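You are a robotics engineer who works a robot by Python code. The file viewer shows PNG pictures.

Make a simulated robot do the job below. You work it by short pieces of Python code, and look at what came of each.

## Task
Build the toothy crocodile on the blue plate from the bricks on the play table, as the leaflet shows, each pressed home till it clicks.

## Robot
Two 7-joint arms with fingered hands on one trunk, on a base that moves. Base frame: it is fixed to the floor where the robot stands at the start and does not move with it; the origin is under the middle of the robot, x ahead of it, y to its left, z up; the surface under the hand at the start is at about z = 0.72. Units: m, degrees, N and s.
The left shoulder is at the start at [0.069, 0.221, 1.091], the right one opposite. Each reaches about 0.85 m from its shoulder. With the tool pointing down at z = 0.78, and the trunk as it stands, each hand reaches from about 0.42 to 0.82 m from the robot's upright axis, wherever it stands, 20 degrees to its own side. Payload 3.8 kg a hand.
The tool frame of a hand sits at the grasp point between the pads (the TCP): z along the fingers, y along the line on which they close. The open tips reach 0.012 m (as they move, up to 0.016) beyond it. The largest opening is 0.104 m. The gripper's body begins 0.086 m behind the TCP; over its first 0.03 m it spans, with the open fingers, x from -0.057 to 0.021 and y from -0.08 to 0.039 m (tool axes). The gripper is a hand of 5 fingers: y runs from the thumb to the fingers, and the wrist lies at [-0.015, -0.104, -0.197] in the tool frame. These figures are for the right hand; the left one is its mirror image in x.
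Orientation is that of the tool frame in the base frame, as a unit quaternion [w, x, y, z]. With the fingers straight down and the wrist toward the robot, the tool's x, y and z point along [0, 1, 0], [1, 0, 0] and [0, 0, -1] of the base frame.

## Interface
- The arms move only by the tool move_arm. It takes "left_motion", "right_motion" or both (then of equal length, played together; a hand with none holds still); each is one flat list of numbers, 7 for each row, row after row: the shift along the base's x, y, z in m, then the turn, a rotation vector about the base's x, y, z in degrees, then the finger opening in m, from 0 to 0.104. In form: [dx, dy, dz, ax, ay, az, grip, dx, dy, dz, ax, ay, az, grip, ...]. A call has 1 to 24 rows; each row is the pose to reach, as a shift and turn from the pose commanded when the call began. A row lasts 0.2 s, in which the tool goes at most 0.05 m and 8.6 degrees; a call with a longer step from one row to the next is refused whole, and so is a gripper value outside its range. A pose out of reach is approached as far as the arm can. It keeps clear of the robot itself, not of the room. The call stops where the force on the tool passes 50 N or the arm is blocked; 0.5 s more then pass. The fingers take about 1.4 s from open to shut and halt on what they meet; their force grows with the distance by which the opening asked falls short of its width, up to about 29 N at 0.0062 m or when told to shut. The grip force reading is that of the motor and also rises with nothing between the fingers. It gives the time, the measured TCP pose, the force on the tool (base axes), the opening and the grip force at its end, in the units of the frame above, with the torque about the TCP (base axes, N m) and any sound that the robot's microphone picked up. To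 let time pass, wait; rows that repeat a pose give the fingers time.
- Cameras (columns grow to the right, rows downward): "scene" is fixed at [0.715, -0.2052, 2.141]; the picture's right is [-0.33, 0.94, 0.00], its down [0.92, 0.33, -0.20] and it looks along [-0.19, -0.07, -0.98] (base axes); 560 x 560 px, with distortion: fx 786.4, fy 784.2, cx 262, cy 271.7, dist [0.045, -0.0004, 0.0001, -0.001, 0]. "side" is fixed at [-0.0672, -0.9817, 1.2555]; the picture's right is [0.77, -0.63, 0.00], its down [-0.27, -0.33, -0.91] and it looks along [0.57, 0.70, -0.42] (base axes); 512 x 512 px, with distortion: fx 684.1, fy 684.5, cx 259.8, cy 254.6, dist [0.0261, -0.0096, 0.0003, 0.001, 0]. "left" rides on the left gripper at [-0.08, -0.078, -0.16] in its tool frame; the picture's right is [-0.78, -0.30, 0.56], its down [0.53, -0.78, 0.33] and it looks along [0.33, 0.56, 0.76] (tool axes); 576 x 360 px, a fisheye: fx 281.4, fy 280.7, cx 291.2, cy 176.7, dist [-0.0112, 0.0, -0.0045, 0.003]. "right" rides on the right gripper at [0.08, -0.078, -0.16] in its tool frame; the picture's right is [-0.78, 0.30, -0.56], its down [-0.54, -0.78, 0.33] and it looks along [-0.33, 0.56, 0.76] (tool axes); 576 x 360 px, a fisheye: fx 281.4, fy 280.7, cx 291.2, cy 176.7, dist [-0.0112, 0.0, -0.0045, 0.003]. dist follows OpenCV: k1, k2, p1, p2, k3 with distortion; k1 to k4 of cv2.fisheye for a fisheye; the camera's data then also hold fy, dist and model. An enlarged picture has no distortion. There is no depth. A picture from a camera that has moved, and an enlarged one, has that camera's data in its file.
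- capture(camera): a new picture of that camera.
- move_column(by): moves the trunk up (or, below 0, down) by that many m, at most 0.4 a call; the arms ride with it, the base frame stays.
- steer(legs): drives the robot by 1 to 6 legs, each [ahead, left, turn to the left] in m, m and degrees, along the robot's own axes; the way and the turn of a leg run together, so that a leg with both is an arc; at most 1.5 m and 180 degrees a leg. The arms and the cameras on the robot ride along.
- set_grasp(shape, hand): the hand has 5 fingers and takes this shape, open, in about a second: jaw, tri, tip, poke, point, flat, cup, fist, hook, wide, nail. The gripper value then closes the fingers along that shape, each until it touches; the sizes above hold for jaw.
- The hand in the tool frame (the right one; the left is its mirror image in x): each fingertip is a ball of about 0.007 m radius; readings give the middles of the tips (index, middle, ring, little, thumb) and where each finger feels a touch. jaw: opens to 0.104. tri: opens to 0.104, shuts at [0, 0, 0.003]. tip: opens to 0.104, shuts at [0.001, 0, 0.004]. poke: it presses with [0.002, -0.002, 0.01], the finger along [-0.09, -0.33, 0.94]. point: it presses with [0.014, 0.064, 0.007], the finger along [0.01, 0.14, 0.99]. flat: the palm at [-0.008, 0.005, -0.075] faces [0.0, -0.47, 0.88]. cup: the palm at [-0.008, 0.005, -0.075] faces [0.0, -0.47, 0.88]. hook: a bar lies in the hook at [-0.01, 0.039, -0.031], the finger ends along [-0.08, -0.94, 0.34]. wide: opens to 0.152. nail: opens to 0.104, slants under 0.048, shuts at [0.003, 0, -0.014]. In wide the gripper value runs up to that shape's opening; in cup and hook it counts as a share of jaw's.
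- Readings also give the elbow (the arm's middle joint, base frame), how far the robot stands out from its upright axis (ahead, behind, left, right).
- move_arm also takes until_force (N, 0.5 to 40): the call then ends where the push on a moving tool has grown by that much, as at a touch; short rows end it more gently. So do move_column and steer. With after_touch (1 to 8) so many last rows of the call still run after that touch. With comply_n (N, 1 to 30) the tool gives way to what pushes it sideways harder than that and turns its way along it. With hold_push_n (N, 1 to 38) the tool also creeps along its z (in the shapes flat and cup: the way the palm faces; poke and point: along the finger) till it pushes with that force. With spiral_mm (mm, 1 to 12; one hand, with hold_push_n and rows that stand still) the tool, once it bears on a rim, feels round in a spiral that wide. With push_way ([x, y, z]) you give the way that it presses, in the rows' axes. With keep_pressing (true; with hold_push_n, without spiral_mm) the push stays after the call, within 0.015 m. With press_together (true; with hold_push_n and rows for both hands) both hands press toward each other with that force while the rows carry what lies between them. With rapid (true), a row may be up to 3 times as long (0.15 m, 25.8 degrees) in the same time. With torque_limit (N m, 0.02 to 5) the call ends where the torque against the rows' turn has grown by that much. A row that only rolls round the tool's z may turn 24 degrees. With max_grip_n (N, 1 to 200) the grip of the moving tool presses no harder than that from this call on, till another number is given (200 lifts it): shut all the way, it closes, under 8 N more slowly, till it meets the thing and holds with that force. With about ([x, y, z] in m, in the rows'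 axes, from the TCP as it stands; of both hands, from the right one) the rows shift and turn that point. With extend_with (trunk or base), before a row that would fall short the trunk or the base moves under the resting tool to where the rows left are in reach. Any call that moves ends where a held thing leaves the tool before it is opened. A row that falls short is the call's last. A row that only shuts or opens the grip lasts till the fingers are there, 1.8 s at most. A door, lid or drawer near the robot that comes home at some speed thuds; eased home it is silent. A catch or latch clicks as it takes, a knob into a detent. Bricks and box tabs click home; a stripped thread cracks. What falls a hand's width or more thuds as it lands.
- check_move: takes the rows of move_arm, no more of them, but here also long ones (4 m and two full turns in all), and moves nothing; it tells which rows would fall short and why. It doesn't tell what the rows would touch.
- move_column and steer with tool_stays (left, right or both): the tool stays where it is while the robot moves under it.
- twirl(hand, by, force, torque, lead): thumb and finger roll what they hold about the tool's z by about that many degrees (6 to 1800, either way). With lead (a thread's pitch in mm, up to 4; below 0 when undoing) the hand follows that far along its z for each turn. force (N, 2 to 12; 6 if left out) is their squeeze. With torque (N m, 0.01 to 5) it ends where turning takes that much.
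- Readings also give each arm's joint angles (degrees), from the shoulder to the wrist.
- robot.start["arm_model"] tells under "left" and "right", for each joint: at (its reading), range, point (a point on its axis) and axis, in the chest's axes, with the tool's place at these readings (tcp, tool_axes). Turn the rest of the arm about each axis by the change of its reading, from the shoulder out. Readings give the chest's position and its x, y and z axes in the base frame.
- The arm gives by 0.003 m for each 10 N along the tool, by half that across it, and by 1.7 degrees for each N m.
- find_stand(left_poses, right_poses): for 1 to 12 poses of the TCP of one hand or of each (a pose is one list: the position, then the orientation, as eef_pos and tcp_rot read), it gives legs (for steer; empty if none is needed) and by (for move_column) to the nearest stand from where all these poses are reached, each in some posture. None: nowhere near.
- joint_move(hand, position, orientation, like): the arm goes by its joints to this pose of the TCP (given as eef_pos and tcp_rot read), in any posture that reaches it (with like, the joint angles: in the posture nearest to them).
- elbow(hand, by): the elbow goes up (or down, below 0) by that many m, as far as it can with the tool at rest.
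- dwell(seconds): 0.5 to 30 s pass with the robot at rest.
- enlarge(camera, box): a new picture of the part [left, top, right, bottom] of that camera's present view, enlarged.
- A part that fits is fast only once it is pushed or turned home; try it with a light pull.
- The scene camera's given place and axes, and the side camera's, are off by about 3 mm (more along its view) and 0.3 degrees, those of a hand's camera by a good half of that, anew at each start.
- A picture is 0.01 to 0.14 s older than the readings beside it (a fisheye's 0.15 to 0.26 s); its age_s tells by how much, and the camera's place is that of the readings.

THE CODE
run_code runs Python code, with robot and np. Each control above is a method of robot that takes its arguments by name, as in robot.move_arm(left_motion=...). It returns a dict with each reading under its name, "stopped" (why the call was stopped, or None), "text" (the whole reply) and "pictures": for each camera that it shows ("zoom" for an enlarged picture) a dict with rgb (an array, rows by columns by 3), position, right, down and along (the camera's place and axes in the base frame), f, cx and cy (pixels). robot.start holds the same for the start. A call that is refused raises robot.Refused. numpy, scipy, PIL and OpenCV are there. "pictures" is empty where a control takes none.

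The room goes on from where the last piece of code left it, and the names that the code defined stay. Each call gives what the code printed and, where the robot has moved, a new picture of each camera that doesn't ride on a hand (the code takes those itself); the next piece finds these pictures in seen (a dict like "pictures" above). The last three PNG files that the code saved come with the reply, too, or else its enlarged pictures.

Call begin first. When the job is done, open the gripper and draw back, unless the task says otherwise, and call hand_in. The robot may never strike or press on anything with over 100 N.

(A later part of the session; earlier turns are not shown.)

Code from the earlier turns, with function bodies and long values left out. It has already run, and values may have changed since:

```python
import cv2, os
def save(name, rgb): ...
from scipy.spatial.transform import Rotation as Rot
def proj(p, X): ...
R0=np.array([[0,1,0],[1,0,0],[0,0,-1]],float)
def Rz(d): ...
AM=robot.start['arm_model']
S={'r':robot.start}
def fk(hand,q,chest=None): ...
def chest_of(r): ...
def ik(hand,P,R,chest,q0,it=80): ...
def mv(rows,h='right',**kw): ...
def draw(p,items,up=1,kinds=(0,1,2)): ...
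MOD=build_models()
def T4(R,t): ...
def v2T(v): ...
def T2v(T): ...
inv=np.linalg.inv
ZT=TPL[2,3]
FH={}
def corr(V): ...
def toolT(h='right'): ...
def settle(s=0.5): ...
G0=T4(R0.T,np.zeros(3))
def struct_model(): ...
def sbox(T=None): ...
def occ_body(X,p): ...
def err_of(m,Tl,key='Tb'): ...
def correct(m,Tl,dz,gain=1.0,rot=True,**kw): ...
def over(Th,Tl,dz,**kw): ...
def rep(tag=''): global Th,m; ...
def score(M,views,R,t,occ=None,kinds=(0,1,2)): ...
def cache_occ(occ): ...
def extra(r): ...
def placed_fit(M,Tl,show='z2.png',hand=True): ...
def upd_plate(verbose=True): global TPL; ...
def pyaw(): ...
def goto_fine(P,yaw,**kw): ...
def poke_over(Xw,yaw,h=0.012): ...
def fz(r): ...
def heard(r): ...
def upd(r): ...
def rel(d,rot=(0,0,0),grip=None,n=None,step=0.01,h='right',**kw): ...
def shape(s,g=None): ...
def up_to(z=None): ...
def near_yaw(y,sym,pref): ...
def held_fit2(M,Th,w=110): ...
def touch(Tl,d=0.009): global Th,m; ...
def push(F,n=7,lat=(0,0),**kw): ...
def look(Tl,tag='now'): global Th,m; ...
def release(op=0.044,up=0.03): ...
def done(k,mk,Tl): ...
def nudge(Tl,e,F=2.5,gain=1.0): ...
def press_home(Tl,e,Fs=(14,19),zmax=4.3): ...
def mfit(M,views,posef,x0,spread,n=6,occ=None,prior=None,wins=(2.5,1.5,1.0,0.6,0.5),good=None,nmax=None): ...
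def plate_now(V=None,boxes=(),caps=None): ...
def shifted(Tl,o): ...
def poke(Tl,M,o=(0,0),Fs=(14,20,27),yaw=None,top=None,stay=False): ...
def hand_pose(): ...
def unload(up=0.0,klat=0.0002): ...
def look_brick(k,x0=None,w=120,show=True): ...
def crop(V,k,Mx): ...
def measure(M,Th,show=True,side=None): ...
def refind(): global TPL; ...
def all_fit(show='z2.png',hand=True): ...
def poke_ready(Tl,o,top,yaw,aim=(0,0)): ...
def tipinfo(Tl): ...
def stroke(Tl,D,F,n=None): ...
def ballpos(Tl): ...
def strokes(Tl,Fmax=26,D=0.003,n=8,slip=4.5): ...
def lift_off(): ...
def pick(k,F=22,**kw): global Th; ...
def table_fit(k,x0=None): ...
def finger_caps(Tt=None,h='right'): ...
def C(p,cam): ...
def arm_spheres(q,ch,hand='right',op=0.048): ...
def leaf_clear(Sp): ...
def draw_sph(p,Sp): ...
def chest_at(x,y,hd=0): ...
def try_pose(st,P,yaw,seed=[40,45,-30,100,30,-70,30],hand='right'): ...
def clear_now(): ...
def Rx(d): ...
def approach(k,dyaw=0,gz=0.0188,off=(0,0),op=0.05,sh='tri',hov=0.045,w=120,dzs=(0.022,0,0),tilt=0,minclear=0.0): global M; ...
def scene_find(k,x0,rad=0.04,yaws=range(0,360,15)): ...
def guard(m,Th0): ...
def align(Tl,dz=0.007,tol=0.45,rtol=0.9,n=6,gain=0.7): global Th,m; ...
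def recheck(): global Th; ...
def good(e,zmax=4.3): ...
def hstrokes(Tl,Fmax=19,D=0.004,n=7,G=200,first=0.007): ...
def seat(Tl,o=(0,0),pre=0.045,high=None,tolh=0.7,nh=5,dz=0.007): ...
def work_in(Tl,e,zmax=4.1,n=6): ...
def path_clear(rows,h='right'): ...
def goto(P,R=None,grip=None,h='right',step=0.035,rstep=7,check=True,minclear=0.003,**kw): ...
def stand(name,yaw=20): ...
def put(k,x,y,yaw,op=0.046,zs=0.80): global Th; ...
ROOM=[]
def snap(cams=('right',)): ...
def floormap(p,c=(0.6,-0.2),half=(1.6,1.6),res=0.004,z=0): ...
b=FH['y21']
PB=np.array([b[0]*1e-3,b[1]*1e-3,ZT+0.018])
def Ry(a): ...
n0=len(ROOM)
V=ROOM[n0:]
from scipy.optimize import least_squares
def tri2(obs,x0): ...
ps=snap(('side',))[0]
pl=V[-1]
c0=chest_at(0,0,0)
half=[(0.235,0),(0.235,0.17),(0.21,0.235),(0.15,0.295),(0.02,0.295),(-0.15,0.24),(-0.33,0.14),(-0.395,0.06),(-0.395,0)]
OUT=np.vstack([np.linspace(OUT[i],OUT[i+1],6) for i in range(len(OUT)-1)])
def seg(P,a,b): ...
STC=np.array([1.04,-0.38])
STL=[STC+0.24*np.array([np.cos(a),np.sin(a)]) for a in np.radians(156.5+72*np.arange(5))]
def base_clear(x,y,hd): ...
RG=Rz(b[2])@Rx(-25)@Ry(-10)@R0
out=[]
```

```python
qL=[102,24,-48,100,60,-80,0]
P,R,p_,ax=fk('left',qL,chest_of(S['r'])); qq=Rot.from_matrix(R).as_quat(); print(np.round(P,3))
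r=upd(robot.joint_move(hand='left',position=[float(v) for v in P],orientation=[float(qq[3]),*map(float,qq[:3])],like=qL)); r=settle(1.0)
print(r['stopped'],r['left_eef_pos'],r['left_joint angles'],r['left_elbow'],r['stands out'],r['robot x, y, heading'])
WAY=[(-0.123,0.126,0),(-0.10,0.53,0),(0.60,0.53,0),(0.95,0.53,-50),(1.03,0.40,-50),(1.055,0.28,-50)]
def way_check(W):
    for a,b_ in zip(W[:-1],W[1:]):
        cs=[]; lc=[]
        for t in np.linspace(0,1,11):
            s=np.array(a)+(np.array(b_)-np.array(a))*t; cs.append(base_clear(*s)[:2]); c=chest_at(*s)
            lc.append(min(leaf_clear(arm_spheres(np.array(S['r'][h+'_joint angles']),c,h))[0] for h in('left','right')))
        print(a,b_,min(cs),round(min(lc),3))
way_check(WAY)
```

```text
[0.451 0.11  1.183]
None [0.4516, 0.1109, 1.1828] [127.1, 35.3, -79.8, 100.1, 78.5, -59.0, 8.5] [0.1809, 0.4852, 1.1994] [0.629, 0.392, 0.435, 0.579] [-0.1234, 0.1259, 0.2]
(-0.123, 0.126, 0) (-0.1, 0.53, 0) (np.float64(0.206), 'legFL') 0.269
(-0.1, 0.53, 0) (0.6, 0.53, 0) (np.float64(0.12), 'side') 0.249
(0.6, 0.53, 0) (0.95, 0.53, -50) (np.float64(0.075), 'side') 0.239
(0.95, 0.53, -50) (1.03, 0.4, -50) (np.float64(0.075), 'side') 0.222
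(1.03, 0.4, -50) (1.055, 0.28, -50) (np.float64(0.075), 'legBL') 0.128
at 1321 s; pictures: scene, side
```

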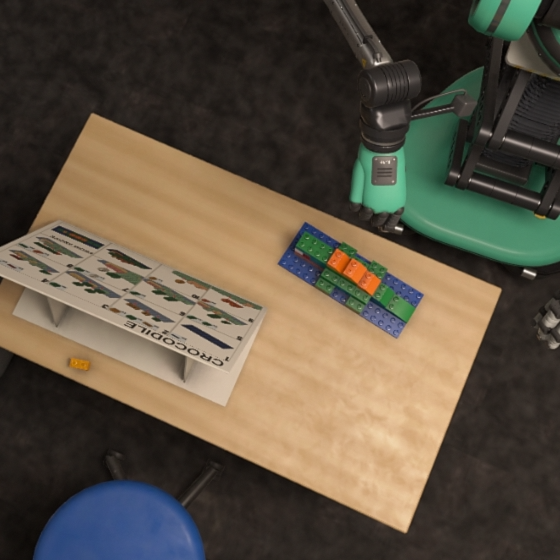

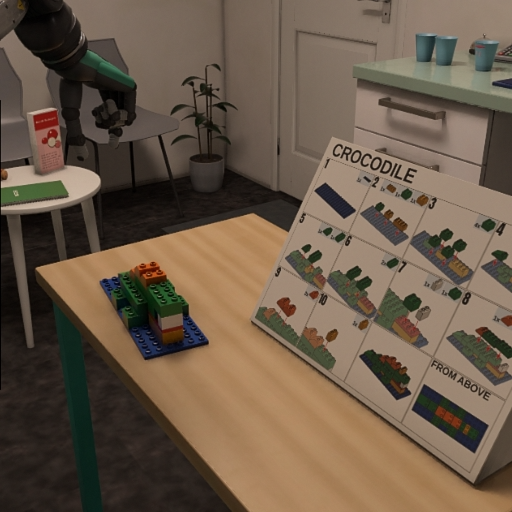

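```python
def drive(x,y,hd,n=None,**kw):
    p0=np.array(S['r']['robot x, y, heading']); p1=np.array([x,y,hd]); n=n or int(max(1,np.ceil(abs(hd-p0[2])/17))); legs=[]
    for i in range(n):
        a=p0+(p1-p0)*i/n; b_=p0+(p1-p0)*(i+1)/n; d=Rz(-a[2])[:2,:2]@(b_[:2]-a[:2]); th=np.radians(b_[2]-a[2])
        if abs(th)>1e-4: d=np.linalg.solve(np.array([[np.sin(th),-(1-np.cos(th))],[1-np.cos(th),np.sin(th)]])/th,d)
        legs.append([float(d[0]),float(d[1]),float(np.degrees(th))])
    r=upd(robot.steer(legs=legs,**kw)); st=r['stopped']; r=settle(0.7); p=r['robot x, y, heading']; print('drive',st,p,base_clear(*p))
    if st: raise RuntimeError(st)
drive(-0.10,0.53,0); drive(0.55,0.53,0)
V=snap(('left','right'))
save('z1.png',cv2.resize(np.clip(np.vstack([p['rgb'] for p in V])*1.2,0,255).astype(np.uint8),None,fx=1.7,fy=1.7))
save('z2.png',np.hstack([floormap(p,c=(0.9,0.2),half=(1.0,1.1),res=0.003) for p in V]))
```

```text
drive None [-0.096, 0.5314, -0.2] (np.float64(0.295), 'legFL', {'legFL': 0.3, 'legBL': 0.65, 'desk': 1.32, 'side': 0.5, 'stool': 0.88})
drive None [0.5556, 0.5381, 0.1] (np.float64(0.112), 'side', {'legFL': 0.2, 'legBL': 0.17, 'desk': 0.67, 'side': 0.11, 'stool': 0.49})
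at 1331 s; pictures: scene, side, z1.png, z2.png
```

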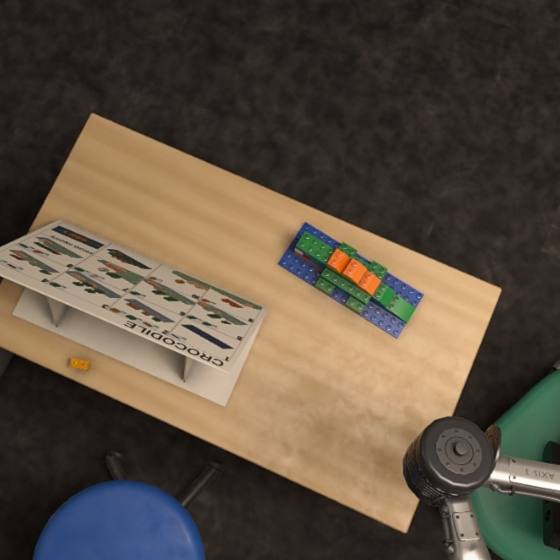

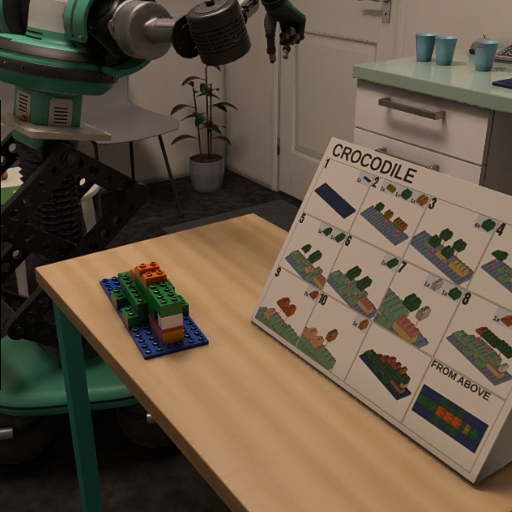

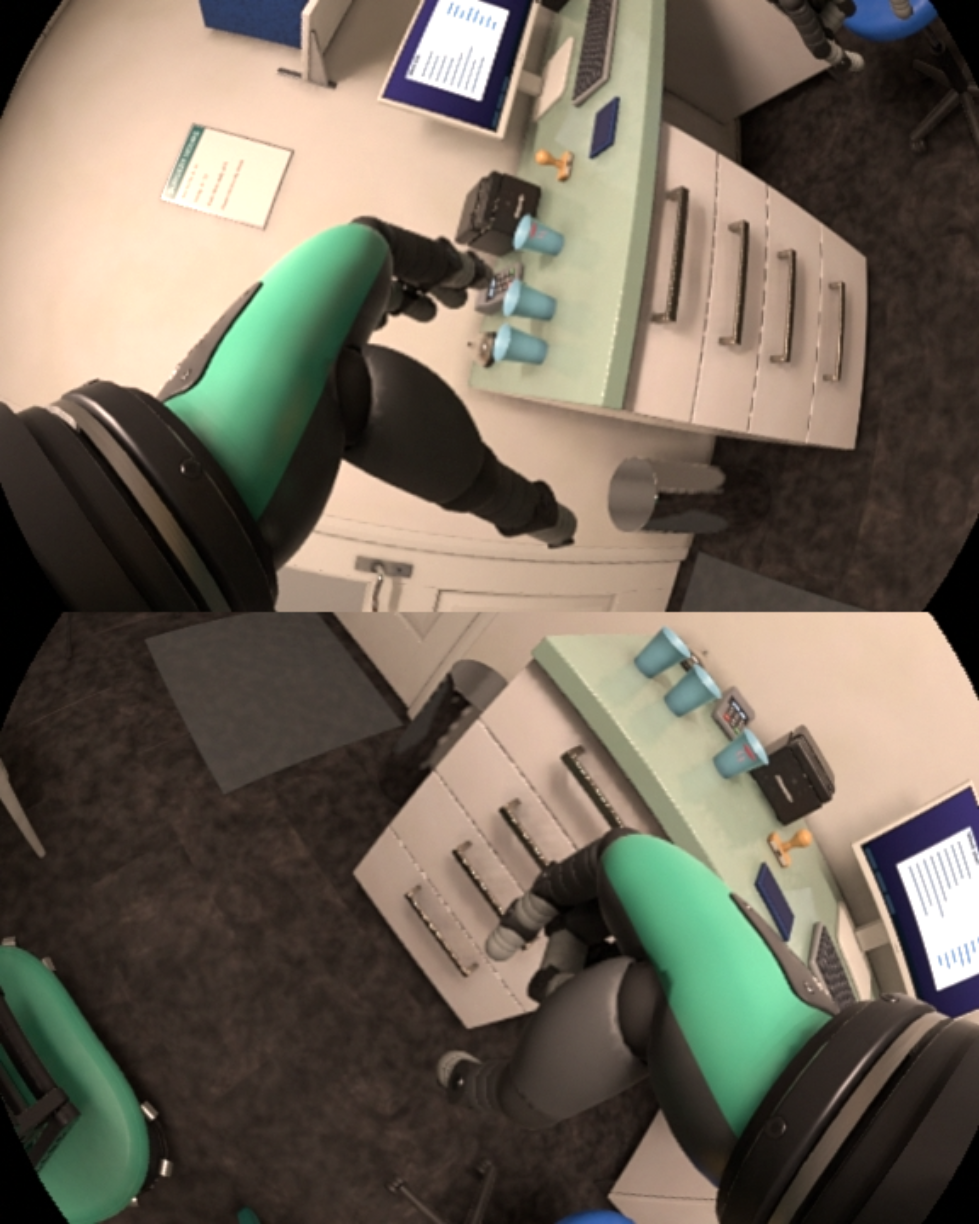

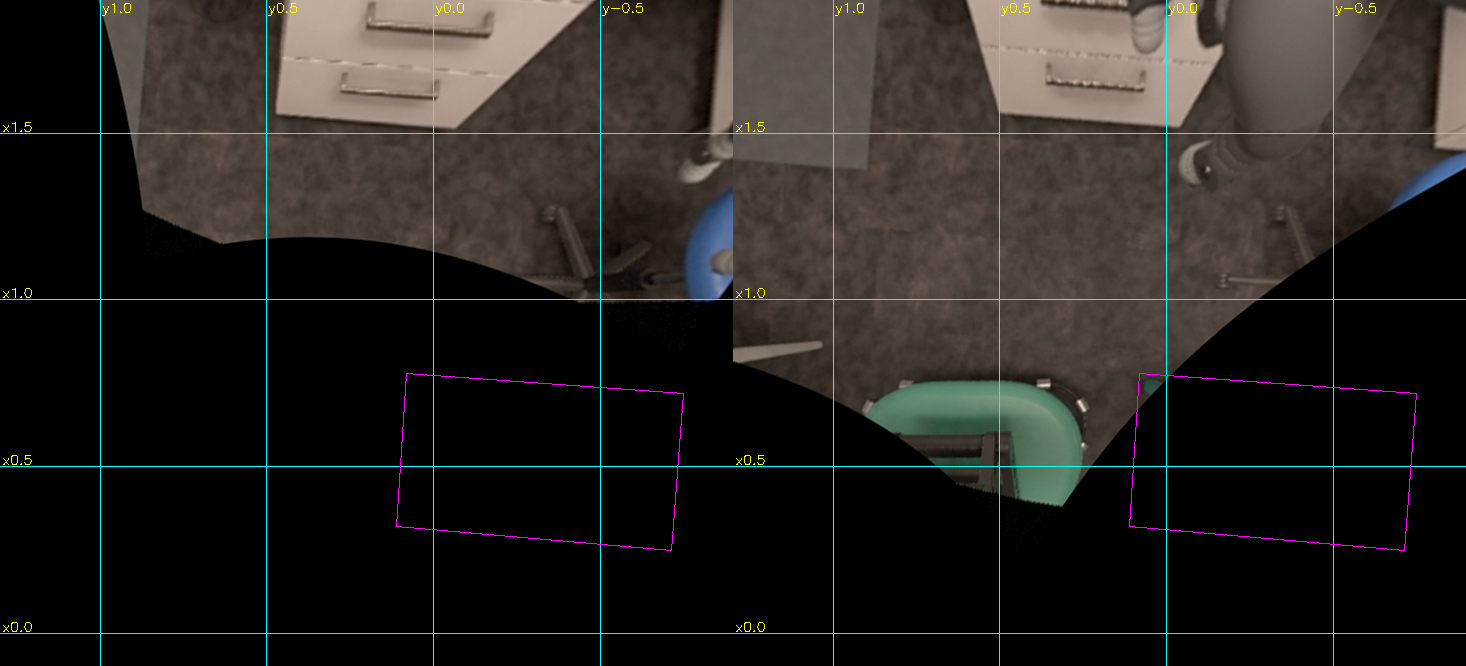

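```python
way_check([tuple(S['r']['robot x, y, heading']),(0.90,0.49,-25),(1.03,0.40,-50)])
drive(0.90,0.49,-25); drive(1.03,0.40,-50)
V=snap(('left','right'))
def drawbase(im,c=(0.9,0.0),half=(0.8,0.9),res=0.0025,pose=None):
    px=lambda x,y:(int((c[1]+half[1]-y)/res),int((c[0]+half[0]-x)/res))
    for pose,col in ((S['r']['robot x, y, heading'],(255,255,255)),((1.055,0.28,-50),(255,80,80))):
        P=OUT@Rz(pose[2])[:2,:2].T+pose[:2]; cv2.polylines(im,[np.array([px(*p) for p in P])],True,col,1)
    for l in STL: cv2.line(im,px(*STC),px(*l),(255,255,0),1)
    return im
save('z1.png',cv2.resize(np.clip(np.vstack([p['rgb'] for p in V])*1.2,0,255).astype(np.uint8),None,fx=1.7,fy=1.7))
save('z2.png',np.hstack([drawbase(floormap(p,c=(0.9,0.0),half=(0.8,0.9),res=0.0025,z=0.08)) for p in V]))
```

```text
(0.5556, 0.5381, 0.1) (0.9, 0.49, -25) (np.float64(0.112), 'side') 0.233
(0.9, 0.49, -25) (1.03, 0.4, -50) (np.float64(0.117), 'desk') 0.217
drive None [0.8996, 0.4874, -24.7] (np.float64(0.142), 'legBL', {'legFL': 0.38, 'legBL': 0.14, 'desk': 0.29, 'side': 0.19, 'stool': 0.3})
drive None [1.0335, 0.4019, -49.7] (np.float64(0.114), 'desk', {'legFL': 0.46, 'legBL': 0.13, 'desk': 0.11, 'side': 0.22, 'stool': 0.21})
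at 1339 s; pictures: scene, side, z1.png, z2.png
```

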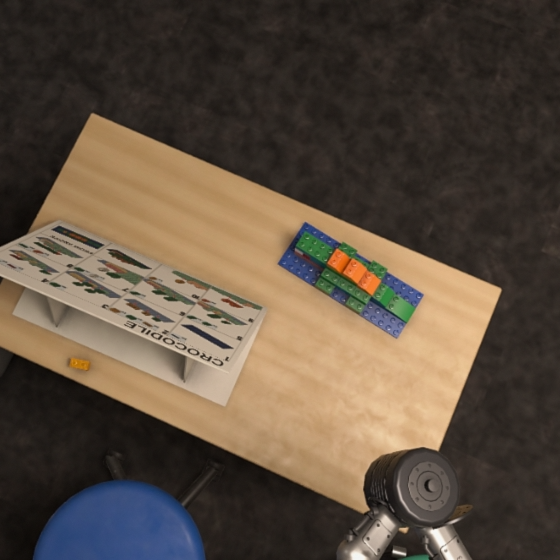

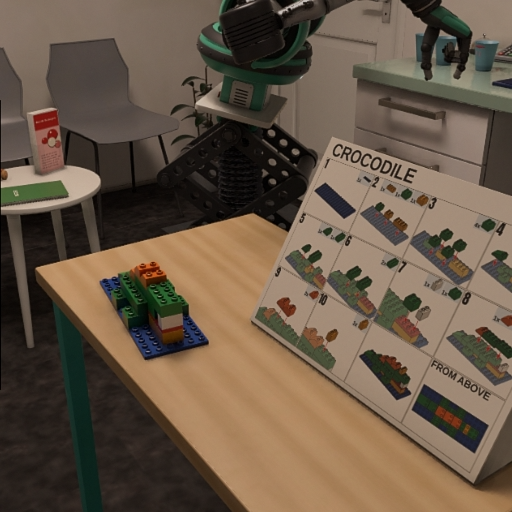

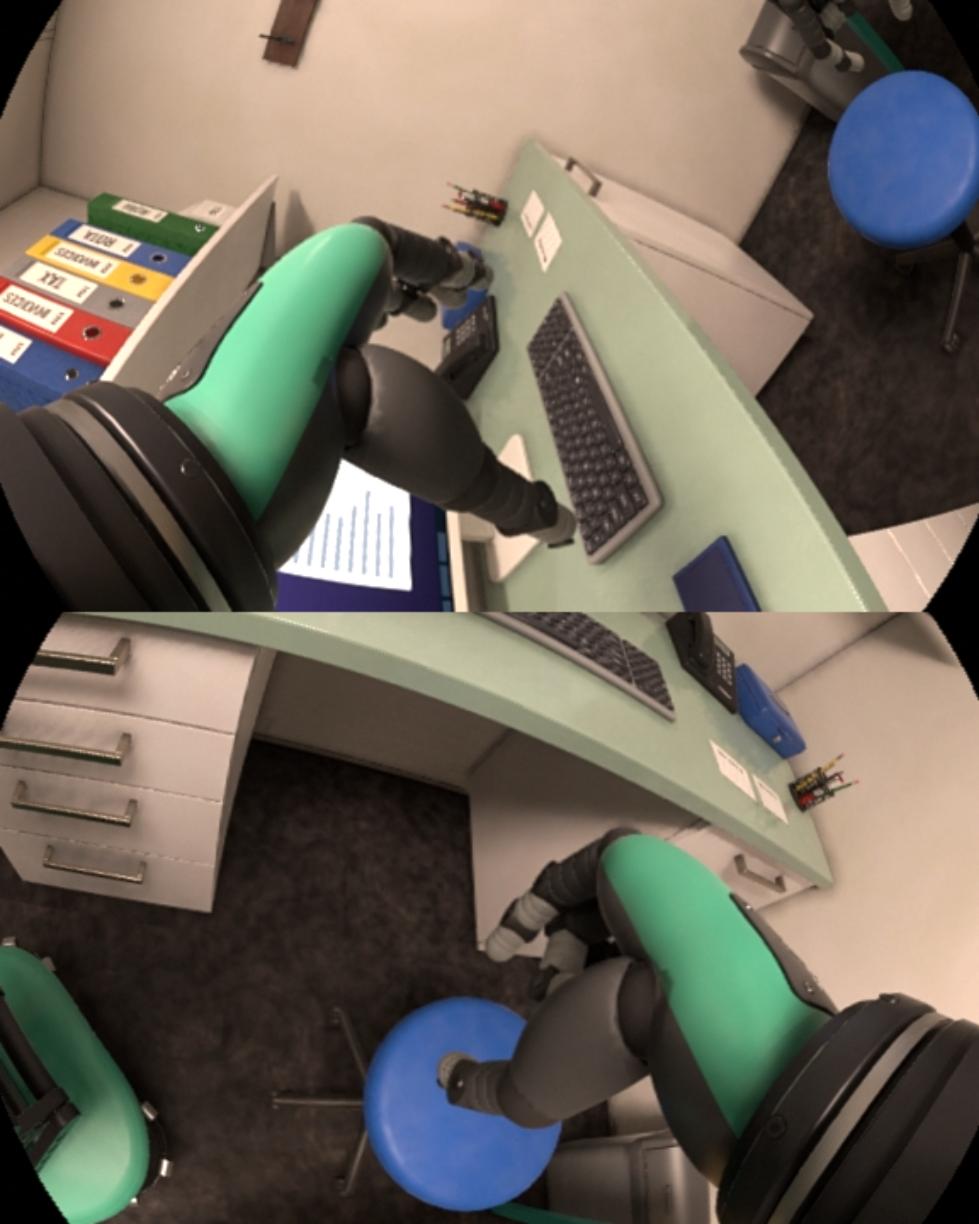

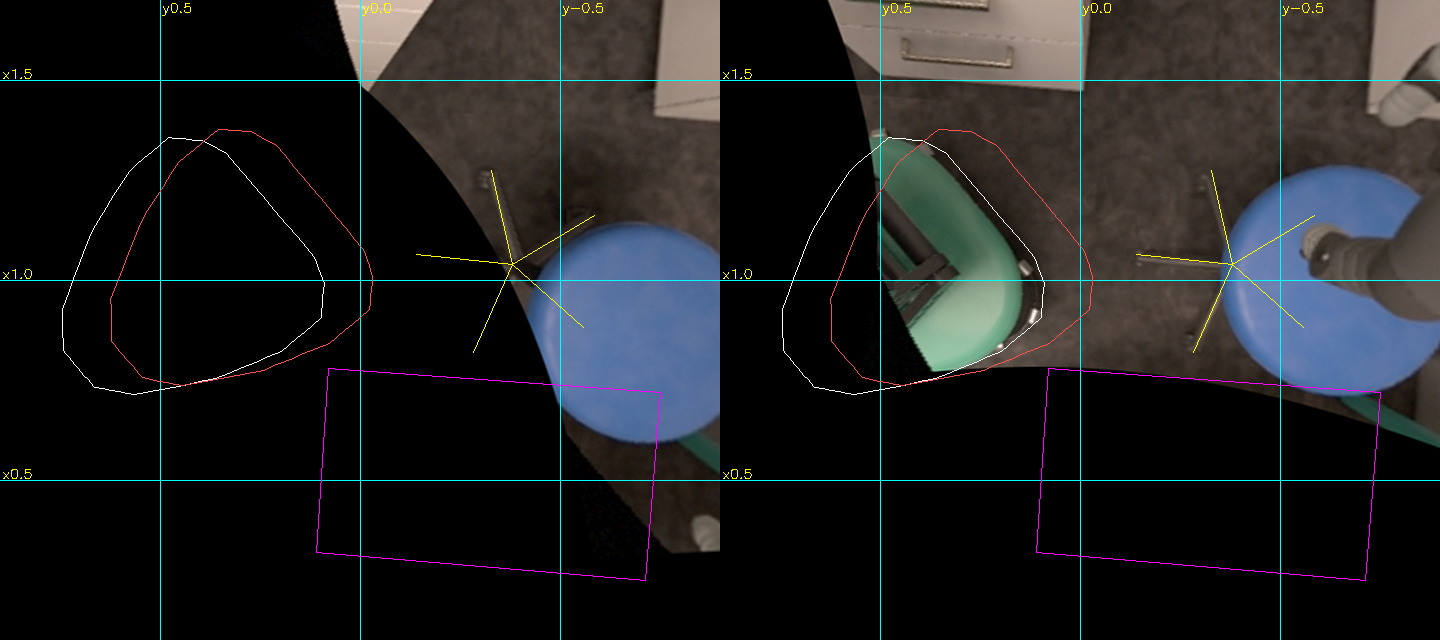

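```python
drive(1.06,0.27,-50)
r=S['r']; print(r['right_eef_pos'],r['right_joint angles'],r['right_elbow'],clear_now())
b=FH['y21']; c=chest_of(r)
for tx,ty in ((20,0),(25,0),(30,0),(25,-10),(30,-10)):
    RG=Rz(b[2])@Rx(-tx)@Ry(ty)@R0; q=np.array(r['right_joint angles'])
    for off in ((0.13,0.05,0.12),(0.03,0,0.05),(0,0,0.03),(0,0,0)):
        q,err,mg,p_=ik('right',PB+off,RG,c,q,60); cl,i=leaf_clear(arm_spheres(q,c))
        print(tx,ty,off,'err %.3f mg %d leaf %.3f (%d)'%(err,mg,cl,i),np.round(q),'wr',np.round(p_[5],2),'el',np.round(p_[3],2))
```

```text
drive None [1.0596, 0.2639, -50.0] (np.float64(0.069), 'stool', {'legFL': 0.43, 'legBL': 0.07, 'desk': 0.08, 'side': 0.36, 'stool': 0.07})
[1.1374, -0.2569, 0.9997] [-33.4, 91.9, 66.1, 128.1, 91.0, -70.7, 22.3] [0.7351, -0.1439, 1.1037] (0.115, 6)
20 0 (0.13, 0.05, 0.12) err 0.000 mg 44 leaf 0.083 (9) [-17.  74.  35.  94.  44. -70.  24.] wr [ 0.87 -0.39  1.05] el [ 0.71 -0.11  1.02]
20 0 (0.03, 0, 0.05) err 0.000 mg 60 leaf 0.039 (10) [ -6.  75.  18.  68.  52. -50.  10.] wr [ 0.77 -0.44  0.98] el [ 0.72 -0.12  1.02]
20 0 (0, 0, 0.03) err 0.000 mg 60 leaf 0.029 (11) [ -3.  73.  17.  62.  52. -47.   3.] wr [ 0.74 -0.44  0.96] el [ 0.72 -0.12  1.  ]
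20 0 (0, 0, 0) err 0.000 mg 57 leaf 0.038 (11) [  3.  71.  10.  59.  51. -44.   3.] wr [ 0.74 -0.44  0.93] el [ 0.73 -0.12  0.99]
25 0 (0.13, 0.05, 0.12) err 0.000 mg 43 leaf 0.088 (9) [-17.  76.  32.  95.  40. -72.  26.] wr [ 0.89 -0.39  1.04] el [ 0.71 -0.11  1.03]
25 0 (0.03, 0, 0.05) err 0.000 mg 59 leaf 0.045 (10) [ -6.  77.  15.  70.  46. -50.  15.] wr [ 0.79 -0.44  0.97] el [ 0.72 -0.12  1.02]
25 0 (0, 0, 0.03) err 0.000 mg 61 leaf 0.035 (10) [ -4.  74.  15.  65.  46. -47.   9.] wr [ 0.76 -0.44  0.95] el [ 0.72 -0.12  1.01]
25 0 (0, 0, 0) err 0.000 mg 59 leaf 0.042 (10) [  2.  72.   7.  62.  45. -44.  10.] wr [ 0.76 -0.44  0.92] el [ 0.73 -0.12  1.  ]
30 0 (0.13, 0.05, 0.12) err 0.000 mg 42 leaf 0.093 (9) [-17.  79.  29.  96.  37. -73.  28.] wr [ 0.9  -0.39  1.04] el [ 0.71 -0.12  1.04]
30 0 (0.03, 0, 0.05) err 0.000 mg 59 leaf 0.052 (10) [ -7.  80.  10.  72.  42. -50.  21.] wr [ 0.8  -0.44  0.97] el [ 0.72 -0.13  1.04]
30 0 (0, 0, 0.03) err 0.000 mg 60 leaf 0.040 (10) [ -6.  77.  11.  67.  42. -47.  16.] wr [ 0.77 -0.44  0.95] el [ 0.72 -0.12  1.02]
30 0 (0, 0, 0) err 0.000 mg 61 leaf 0.045 (10) [  2.  75.   0.  64.  40. -43.  17.] wr [ 0.77 -0.44  0.92] el [ 0.73 -0.12  1.01]
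25 -10 (0.13, 0.05, 0.12) err 0.000 mg 41 leaf 0.095 (10) [-17.  64.  37. 102.  29. -66.  22.] wr [ 0.87 -0.36  1.02] el [ 0.7  -0.08  0.98]
25 -10 (0.03, 0, 0.05) err 0.000 mg 57 leaf 0.057 (11) [ -9.  61.  31.  77.  33. -47.   7.] wr [ 0.77 -0.41  0.95] el [ 0.72 -0.08  0.96]
25 -10 (0, 0, 0.03) err 0.000 mg 60 leaf 0.043 (20) [ -6.  58.  33.  72.  34. -43.  -1.] wr [ 0.74 -0.41  0.93] el [ 0.72 -0.08  0.95]
25 -10 (0, 0, 0) err 0.000 mg 64 leaf 0.058 (20) [ -2.  55.  30.  69.  31. -40.  -2.] wr [ 0.74 -0.41  0.9 ] el [ 0.73 -0.08  0.93]
30 -10 (0.13, 0.05, 0.12) err 0.000 mg 41 leaf 0.097 (9) [-17.  66.  35. 103.  25. -68.  24.] wr [ 0.89 -0.36  1.02] el [ 0.7  -0.08  0.99]
30 -10 (0.03, 0, 0.05) err 0.000 mg 56 leaf 0.063 (11) [ -9.  62.  29.  79.  27. -47.  10.] wr [ 0.79 -0.41  0.95] el [ 0.72 -0.09  0.96]
30 -10 (0, 0, 0.03) err 0.000 mg 59 leaf 0.058 (20) [ -7.  59.  30.  74.  27. -43.   3.] wr [ 0.76 -0.41  0.93] el [ 0.72 -0.08  0.95]
30 -10 (0, 0, 0) err 0.000 mg 63 leaf 0.073 (20) [ -3.  56.  27.  70.  24. -40.   2.] wr [ 0.76 -0.41  0.9 ] el [ 0.73 -0.08  0.93]
at 1342 s; pictures: scene, side
```

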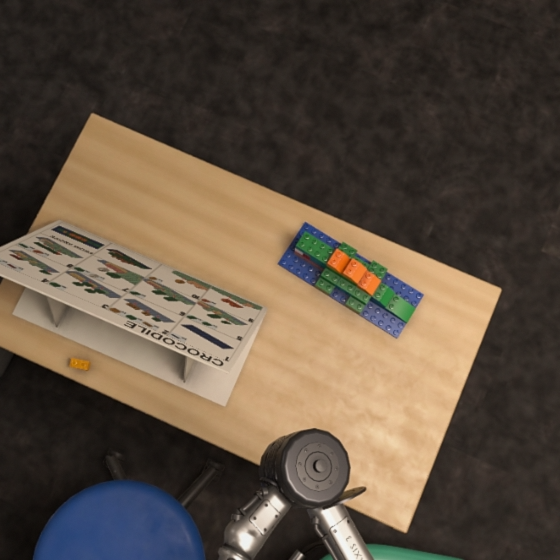

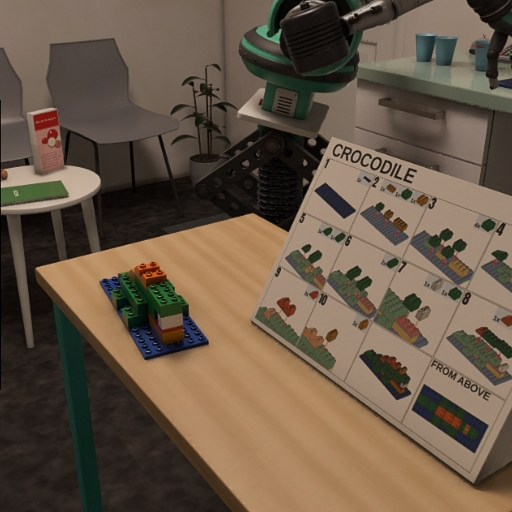

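```python
TX=32; RG=Rz(b[2])@Rx(-TX)@Ry(-5)@R0
def report(): r=S['r']; print(r['right_eef_pos'],r['right_joint angles'],r['right_elbow'],clear_now(),r['right_contact_force'])
goto((1.0,-0.40,0.92),Rz(-60)@Rx(-15)@R0,minclear=0.03); settle(); report()
goto(PB+(0.16,0.05,0.10),RG,minclear=0.03); settle(); report()
goto(PB+(0.08,0.01,0.06),RG,minclear=0.03,step=0.015); settle(); report()
V=snap(('right',)); save('z1.png',cv2.resize(V[0]['rgb'],None,fx=2,fy=2))
```

```text
[0.9989, -0.3995, 0.9197] [-36.4, 80.9, 56.7, 119.6, 58.0, -74.7, 28.7] [0.7039, -0.1139, 1.059] (0.117, 6) [0.3, -0.1, -0.6]
[0.8631, -0.5064, 0.8343] [-44.0, 87.6, 43.0, 98.3, 33.7, -65.9, 43.9] [0.7185, -0.1353, 1.0752] (0.111, 9) [0.7, 0.3, 0.1]
[0.7815, -0.5417, 0.799] [-44.3, 85.8, 38.5, 84.1, 35.7, -50.4, 38.2] [0.7151, -0.1275, 1.0695] (0.076, 9) [0.6, 0.4, -0.1]
at 1349 s; pictures: scene, side, z1.png
```

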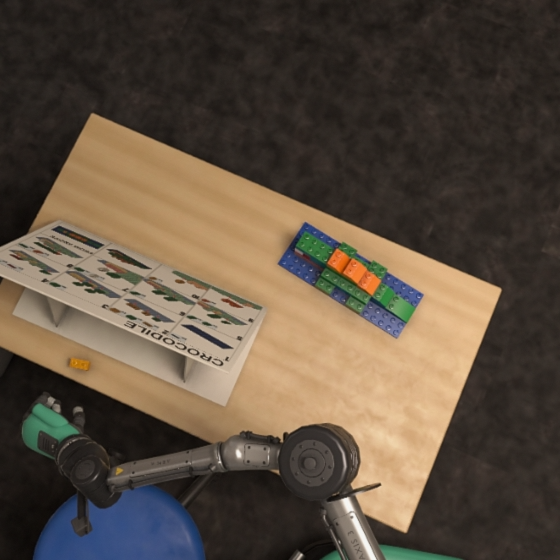

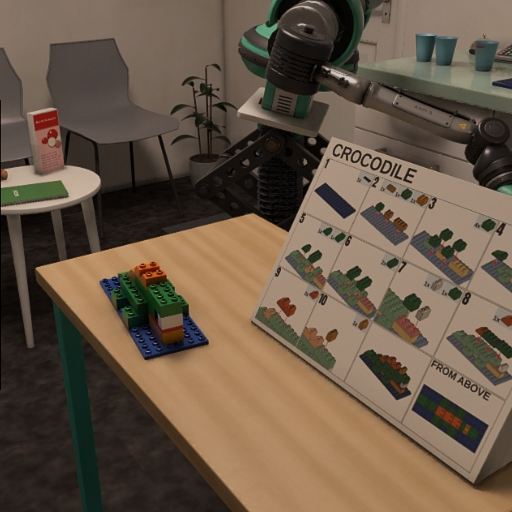

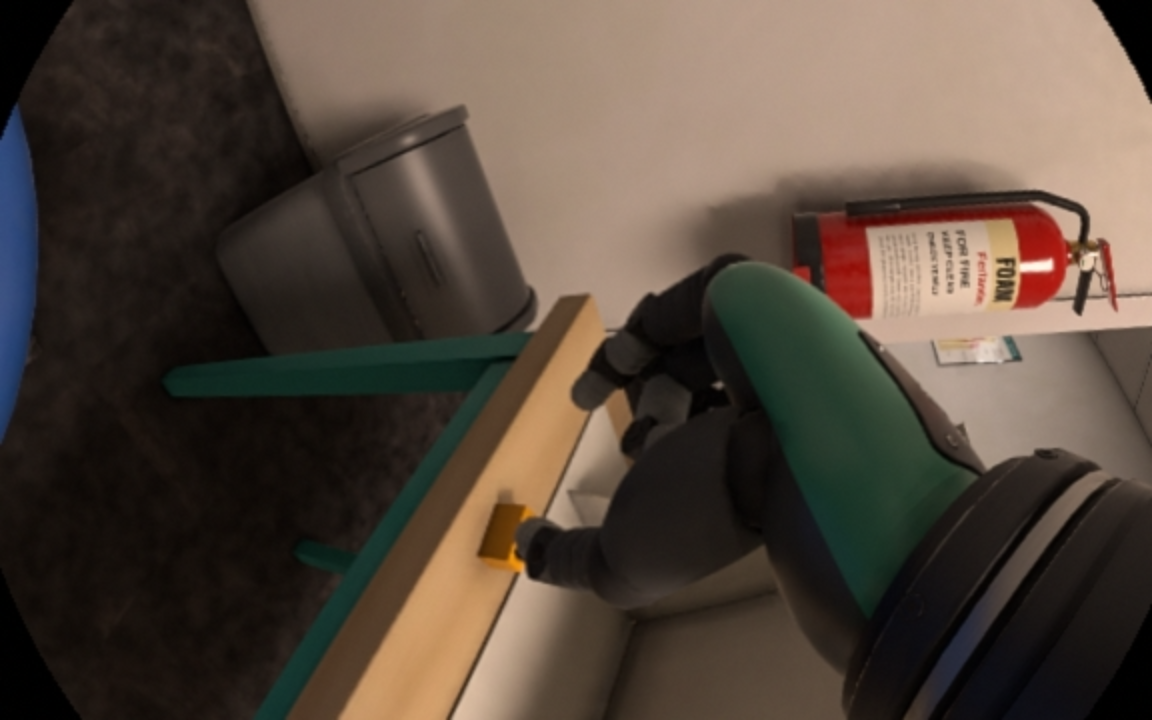

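```python
r=upd(robot.elbow(hand='right',by=-0.09)); settle(); report()
Tg=T4(Rx(-TX)@Ry(-3),np.array([0,0.0035*np.sin(np.radians(TX)),0.0165]))
def hand_at2(x,dz,dy=0):
    T=T4(Rz(x[2]),np.array([x[0]*1e-3,x[1]*1e-3,ZT+dz]))@T4(np.eye(3),[0,dy,0])@Tg; return T[:3,3],T[:3,:3]@R0
M=MOD['21']
goto(*hand_at2(b,0.035,0.025),minclear=0.025,step=0.01); settle(); report()
x,info,v=look_brick('y21',w=130); print(np.round(x,1),info,np.round(v,1))
```

```text
[0.7816, -0.5408, 0.7995] [-4.5, 67.8, 19.6, 84.6, 25.3, -59.6, 19.4] [0.7226, -0.1057, 0.9844] (0.079, 9) [-0.7, -0.6, -0.1]
[0.7265, -0.5506, 0.7727] [-4.2, 67.3, 19.4, 74.3, 29.2, -51.8, 13.0] [0.721, -0.1059, 0.9776] (0.061, 10) [-0.4, -0.2, 0.1]
[ 700.8 -552.8  -81.8  719.5] {'n': 146, 'inl': 0.8, 'med': 0.081, 'score': 0.74} [ -3.    3.8 -58.1  31.5   3.1  -1.3]
at 1354 s; pictures: scene, side, z1.png
```

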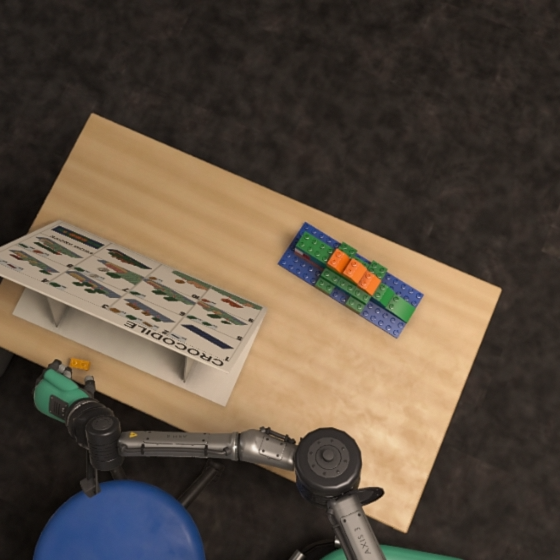

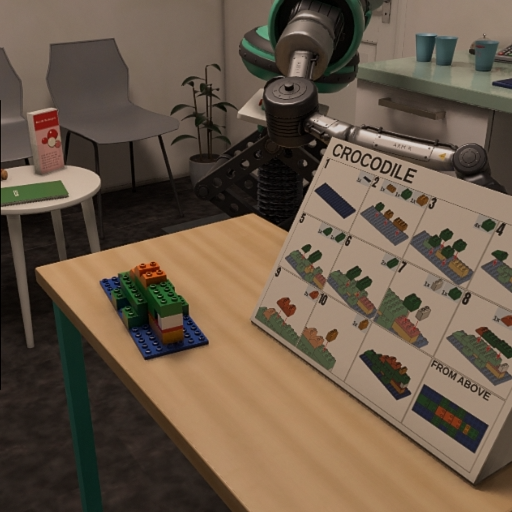

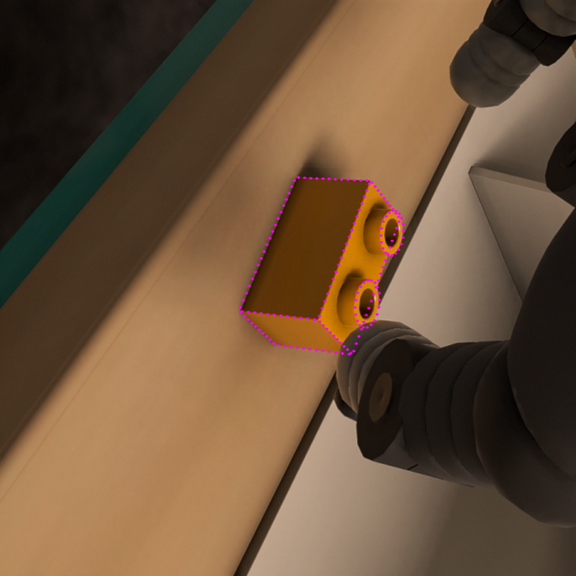

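```python
FH['y21']=x[:3]
def servo(k,Tg,steps,w=120):
    for dy,dz in steps:
        x,info,v=look_brick(k,w=w); Tt=toolT()@G0
        Dl=v2T(v)@T4(np.eye(3),[0,dy,dz])@Tg; e=T2v(Dl); print('pick',np.round(e,1),info['inl'],info['score'],clear_now())
        if info['inl']<0.6: raise RuntimeError('poor fit')
        if clear_now()[0]<0.025: raise RuntimeError('near leaflet')
        if dz==0 and np.linalg.norm(e[:3])<0.7 and abs(e[5])<1: break
        d=Tt[:3,:3]@Dl[:3,3]; rv=Tt[:3,:3]@e[3:]
        r=rel(d,rv,step=0.008,**({'until_force':4} if np.linalg.norm(d)>0.003 else {}))
        if r['stopped']: raise RuntimeError('touched '+str(r['right_contact_force']))
        settle()
    x,info,v=look_brick(k,w=w); print('at',np.round(v,1),np.round(T2v(v2T(v)@Tg),1),clear_now()); return v
v=servo('y21',Tg,[(0.008,0.016),(0,0),(0,0),(0,0)]); report()
```

```text
pick [ -1.1  -4.8 -25.4  -0.5   0.3  -0.3] 0.88 0.75 (0.061, 10)
pick [ -1.6   0.9 -20.1   0.2  -0.4   0.6] 0.88 0.7 (0.062, 10)
pick [-0.7  0.1  1.7  0.1  0.3 -0.7] 0.8 0.65 (0.065, 10)
pick [ 0.7  0.  -0.7  0.1  0.1 -0.1] 0.88 0.68 (0.065, 10)
at [ -0.6   7.9 -14.6  32.1   2.9  -0.9] [ 0.2  0.7  0.4  0.1  0.  -0. ] (0.065, 10)
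[0.7019, -0.5538, 0.7352] [0.2, 65.6, 13.8, 66.5, 28.1, -45.5, 11.8] [0.7294, -0.1086, 0.968] (0.065, 10) [-0.5, 0.3, 0.2]
at 1360 s; pictures: scene, side, z1.png
```

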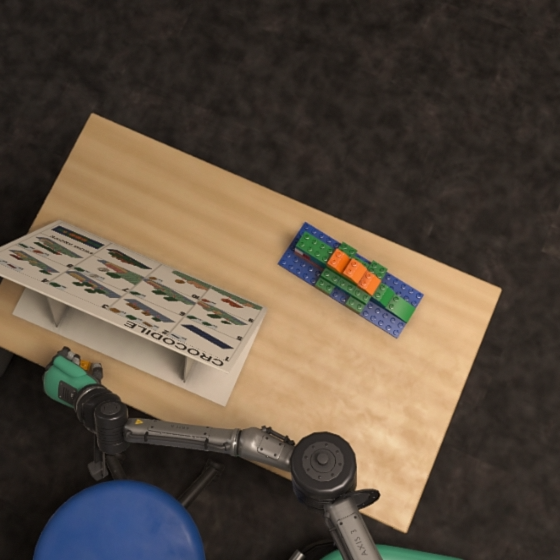

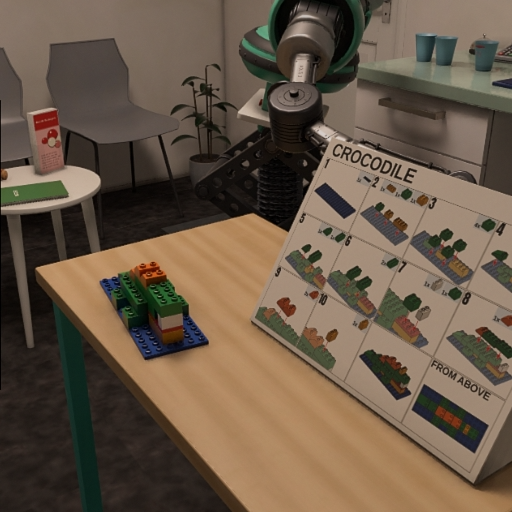

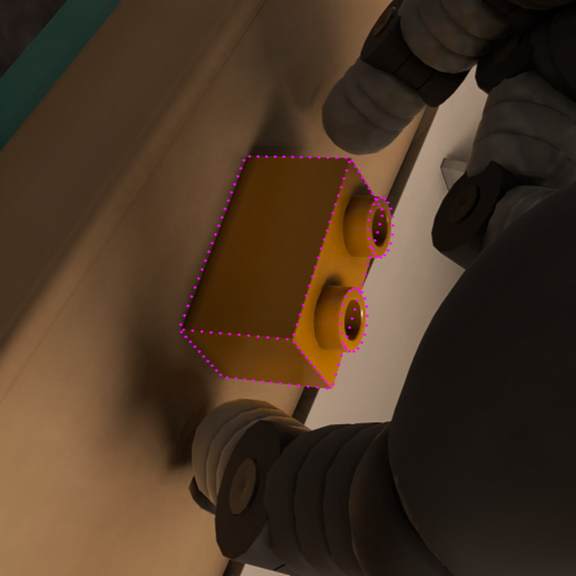

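```python
def tips_in_brick(Th):
    ft=np.array(S['r']['right_fingertips']); T=inv(G0@Th); return np.round((ft[[0,4]]@T[:3,:3].T+T[:3,3])*1e3,1)
print(tips_in_brick(v2T(v)))
mv([[0,0,0,0,0,0,0.036]]); mv([[0,0,0,0,0,0,0.0]],max_grip_n=7); r=settle(); print(r['right_opening'],r['right_grasp_force'],r['right_contact_force'])
mv([[0,0,0,0,0,0,0.0]]*2,max_grip_n=12); r=settle(); print(r['right_opening'],r['right_grasp_force'],r['right_contact_force'])
Th=v2T(v); rel((0.002,0,0.01),step=0.004); settle(1.0)
Th,info,z,Tb=held_fit2(M,Th); print('held',np.round(T2v(Th),1),info); save('z1.png',draw(z,[(M,Tb[:3,:3],Tb[:3,3])])); print(tips_in_brick(Th)); report()
```

```text
[[ 28.8  -0.3  14. ]
 [-29.9  -1.3  12.9]]
0.027 7.1 [-0.2, -0.3, -0.5]
0.0265 11.5 [0.9, -0.9, -0.2]
held [  1.1   7.2 -14.5  31.2   1.5   0. ] {'n': 116, 'inl': 0.86, 'med': 0.064, 'score': 0.67}
[[ 20.   -0.2  14. ]
 [-20.7  -0.3  12.1]]
[0.704, -0.5531, 0.7465] [-1.5, 66.3, 15.8, 68.3, 28.6, -46.9, 11.8] [0.7268, -0.1053, 0.9698] (0.061, 10) [-0.3, 0.5, 0.4]
at 1365 s; pictures: scene, side, z1.png
```

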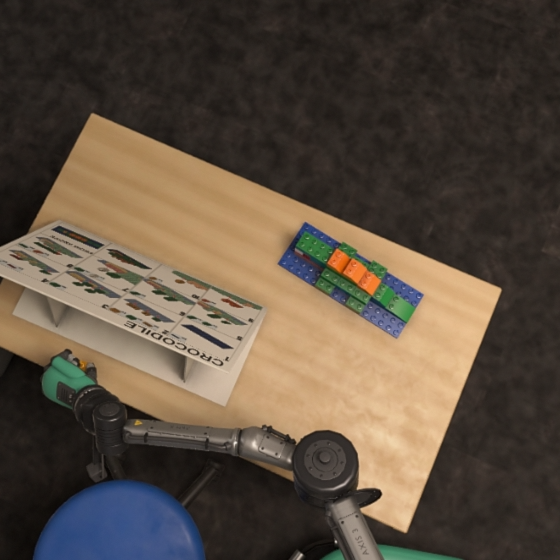

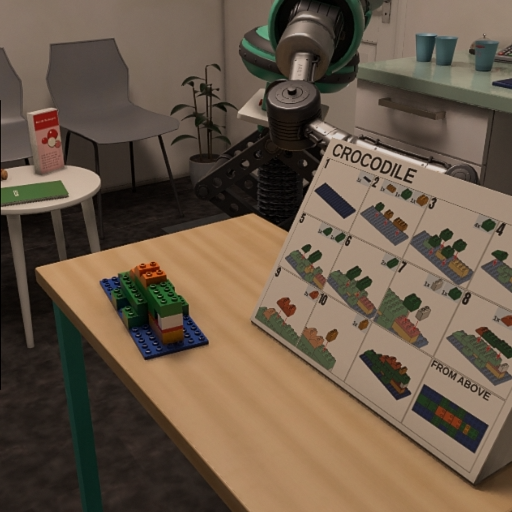

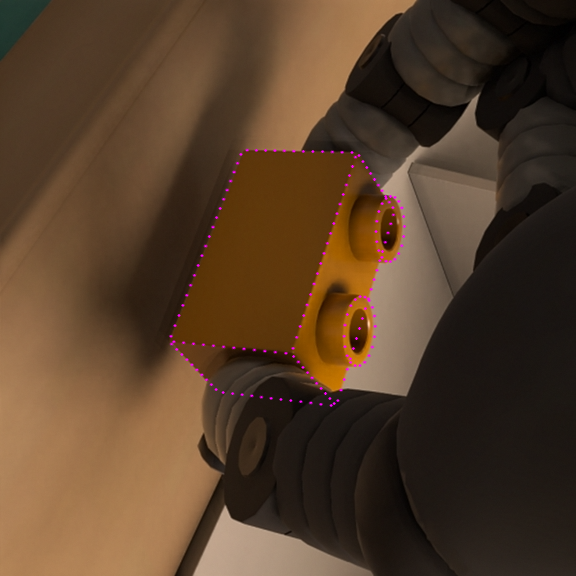

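```python
def brick_pose(x,y,yaw,dz):
    T=T4(Rz(yaw),np.array([x,y,ZT+dz]))@inv(Th)@inv(G0); return T[:3,3],T[:3,:3]
c=chest_of(S['r']); q=np.array(S['r']['right_joint angles'])
WB=[(0.725,-0.50,-82,0.03),(0.735,-0.40,-85,0.035),(0.74,-0.30,-95,0.035),(0.73,-0.20,-115,0.035),(0.66,-0.14,-135,0.035),(0.59,-0.10,-150,0.035),(0.59,-0.10,-150,0.0)]
for w in WB:
    q,err,mg,p_=ik('right',*brick_pose(*w),c,q,20); cl,i=leaf_clear(arm_spheres(q,c)); print(w,'err %.3f mg %d leaf %.3f (%d)'%(err,mg,cl,i),np.round(q),'wr',np.round(p_[5],2),'el',np.round(p_[3],2))
for w in WB[:3]:
    goto(*brick_pose(*w),minclear=0.03,step=0.015); settle(); report()
recheck()
```

```text
(0.725, -0.5, -82, 0.03) err 0.000 mg 46 leaf 0.073 (12) [-20.  61.  34.  88.  26. -58.  16.] wr [ 0.8  -0.38  0.94] el [ 0.7  -0.06  0.96]
(0.735, -0.4, -85, 0.035) err 0.000 mg 31 leaf 0.105 (20) [-31.  44.  47. 112.  17. -69.  17.] wr [ 0.82 -0.28  0.94] el [0.69 0.02 0.93]
(0.74, -0.3, -95, 0.035) err 0.000 mg 13 leaf 0.131 (34) [-36.  28.  48. 130.   7. -80.  22.] wr [ 0.84 -0.2   0.94] el [0.7 0.1 0.9]
(0.73, -0.2, -115, 0.035) err 0.000 mg 2 leaf 0.125 (32) [-37.  13.  46. 142.  -6. -95.  31.] wr [ 0.86 -0.14  0.94] el [0.74 0.16 0.89]
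(0.66, -0.14, -135, 0.035) err 0.000 mg 4 leaf 0.111 (28) [-35.   4.  56. 139.  -7. -99.  33.] wr [ 0.8  -0.13  0.94] el [0.77 0.2  0.88]
(0.59, -0.1, -150, 0.035) err 0.000 mg 12 leaf 0.107 (31) [ -32.    2.   68.  131.   -6. -100.   32.] wr [ 0.73 -0.12  0.94] el [0.78 0.19 0.87]
(0.59, -0.1, -150, 0.0) err 0.000 mg 16 leaf 0.111 (31) [-29.  -1.  65. 127. -10. -95.  33.] wr [ 0.73 -0.12  0.91] el [0.8  0.2  0.86]
[0.726, -0.4976, 0.7651] [-19.0, 60.1, 34.1, 87.5, 25.3, -57.9, 15.2] [0.7007, -0.063, 0.9625] (0.074, 12) [-0.3, -0.9, 0.0]
[0.7363, -0.3992, 0.772] [-32.5, 45.0, 46.1, 111.9, 17.3, -68.8, 18.8] [0.6848, 0.0177, 0.9371] (0.108, 20) [-0.4, -0.6, -0.5]
[0.7427, -0.2982, 0.7702] [-40.0, 31.2, 47.6, 130.6, 7.8, -79.9, 27.8] [0.6896, 0.0942, 0.9256] (0.133, 34) [0.8, -0.2, -0.5]
in hand [  1.5   7.6 -15.4  31.9   1.4   0.2] 0.7 0.0274
at 1372 s; pictures: scene, side, 3127_zoom.png
```

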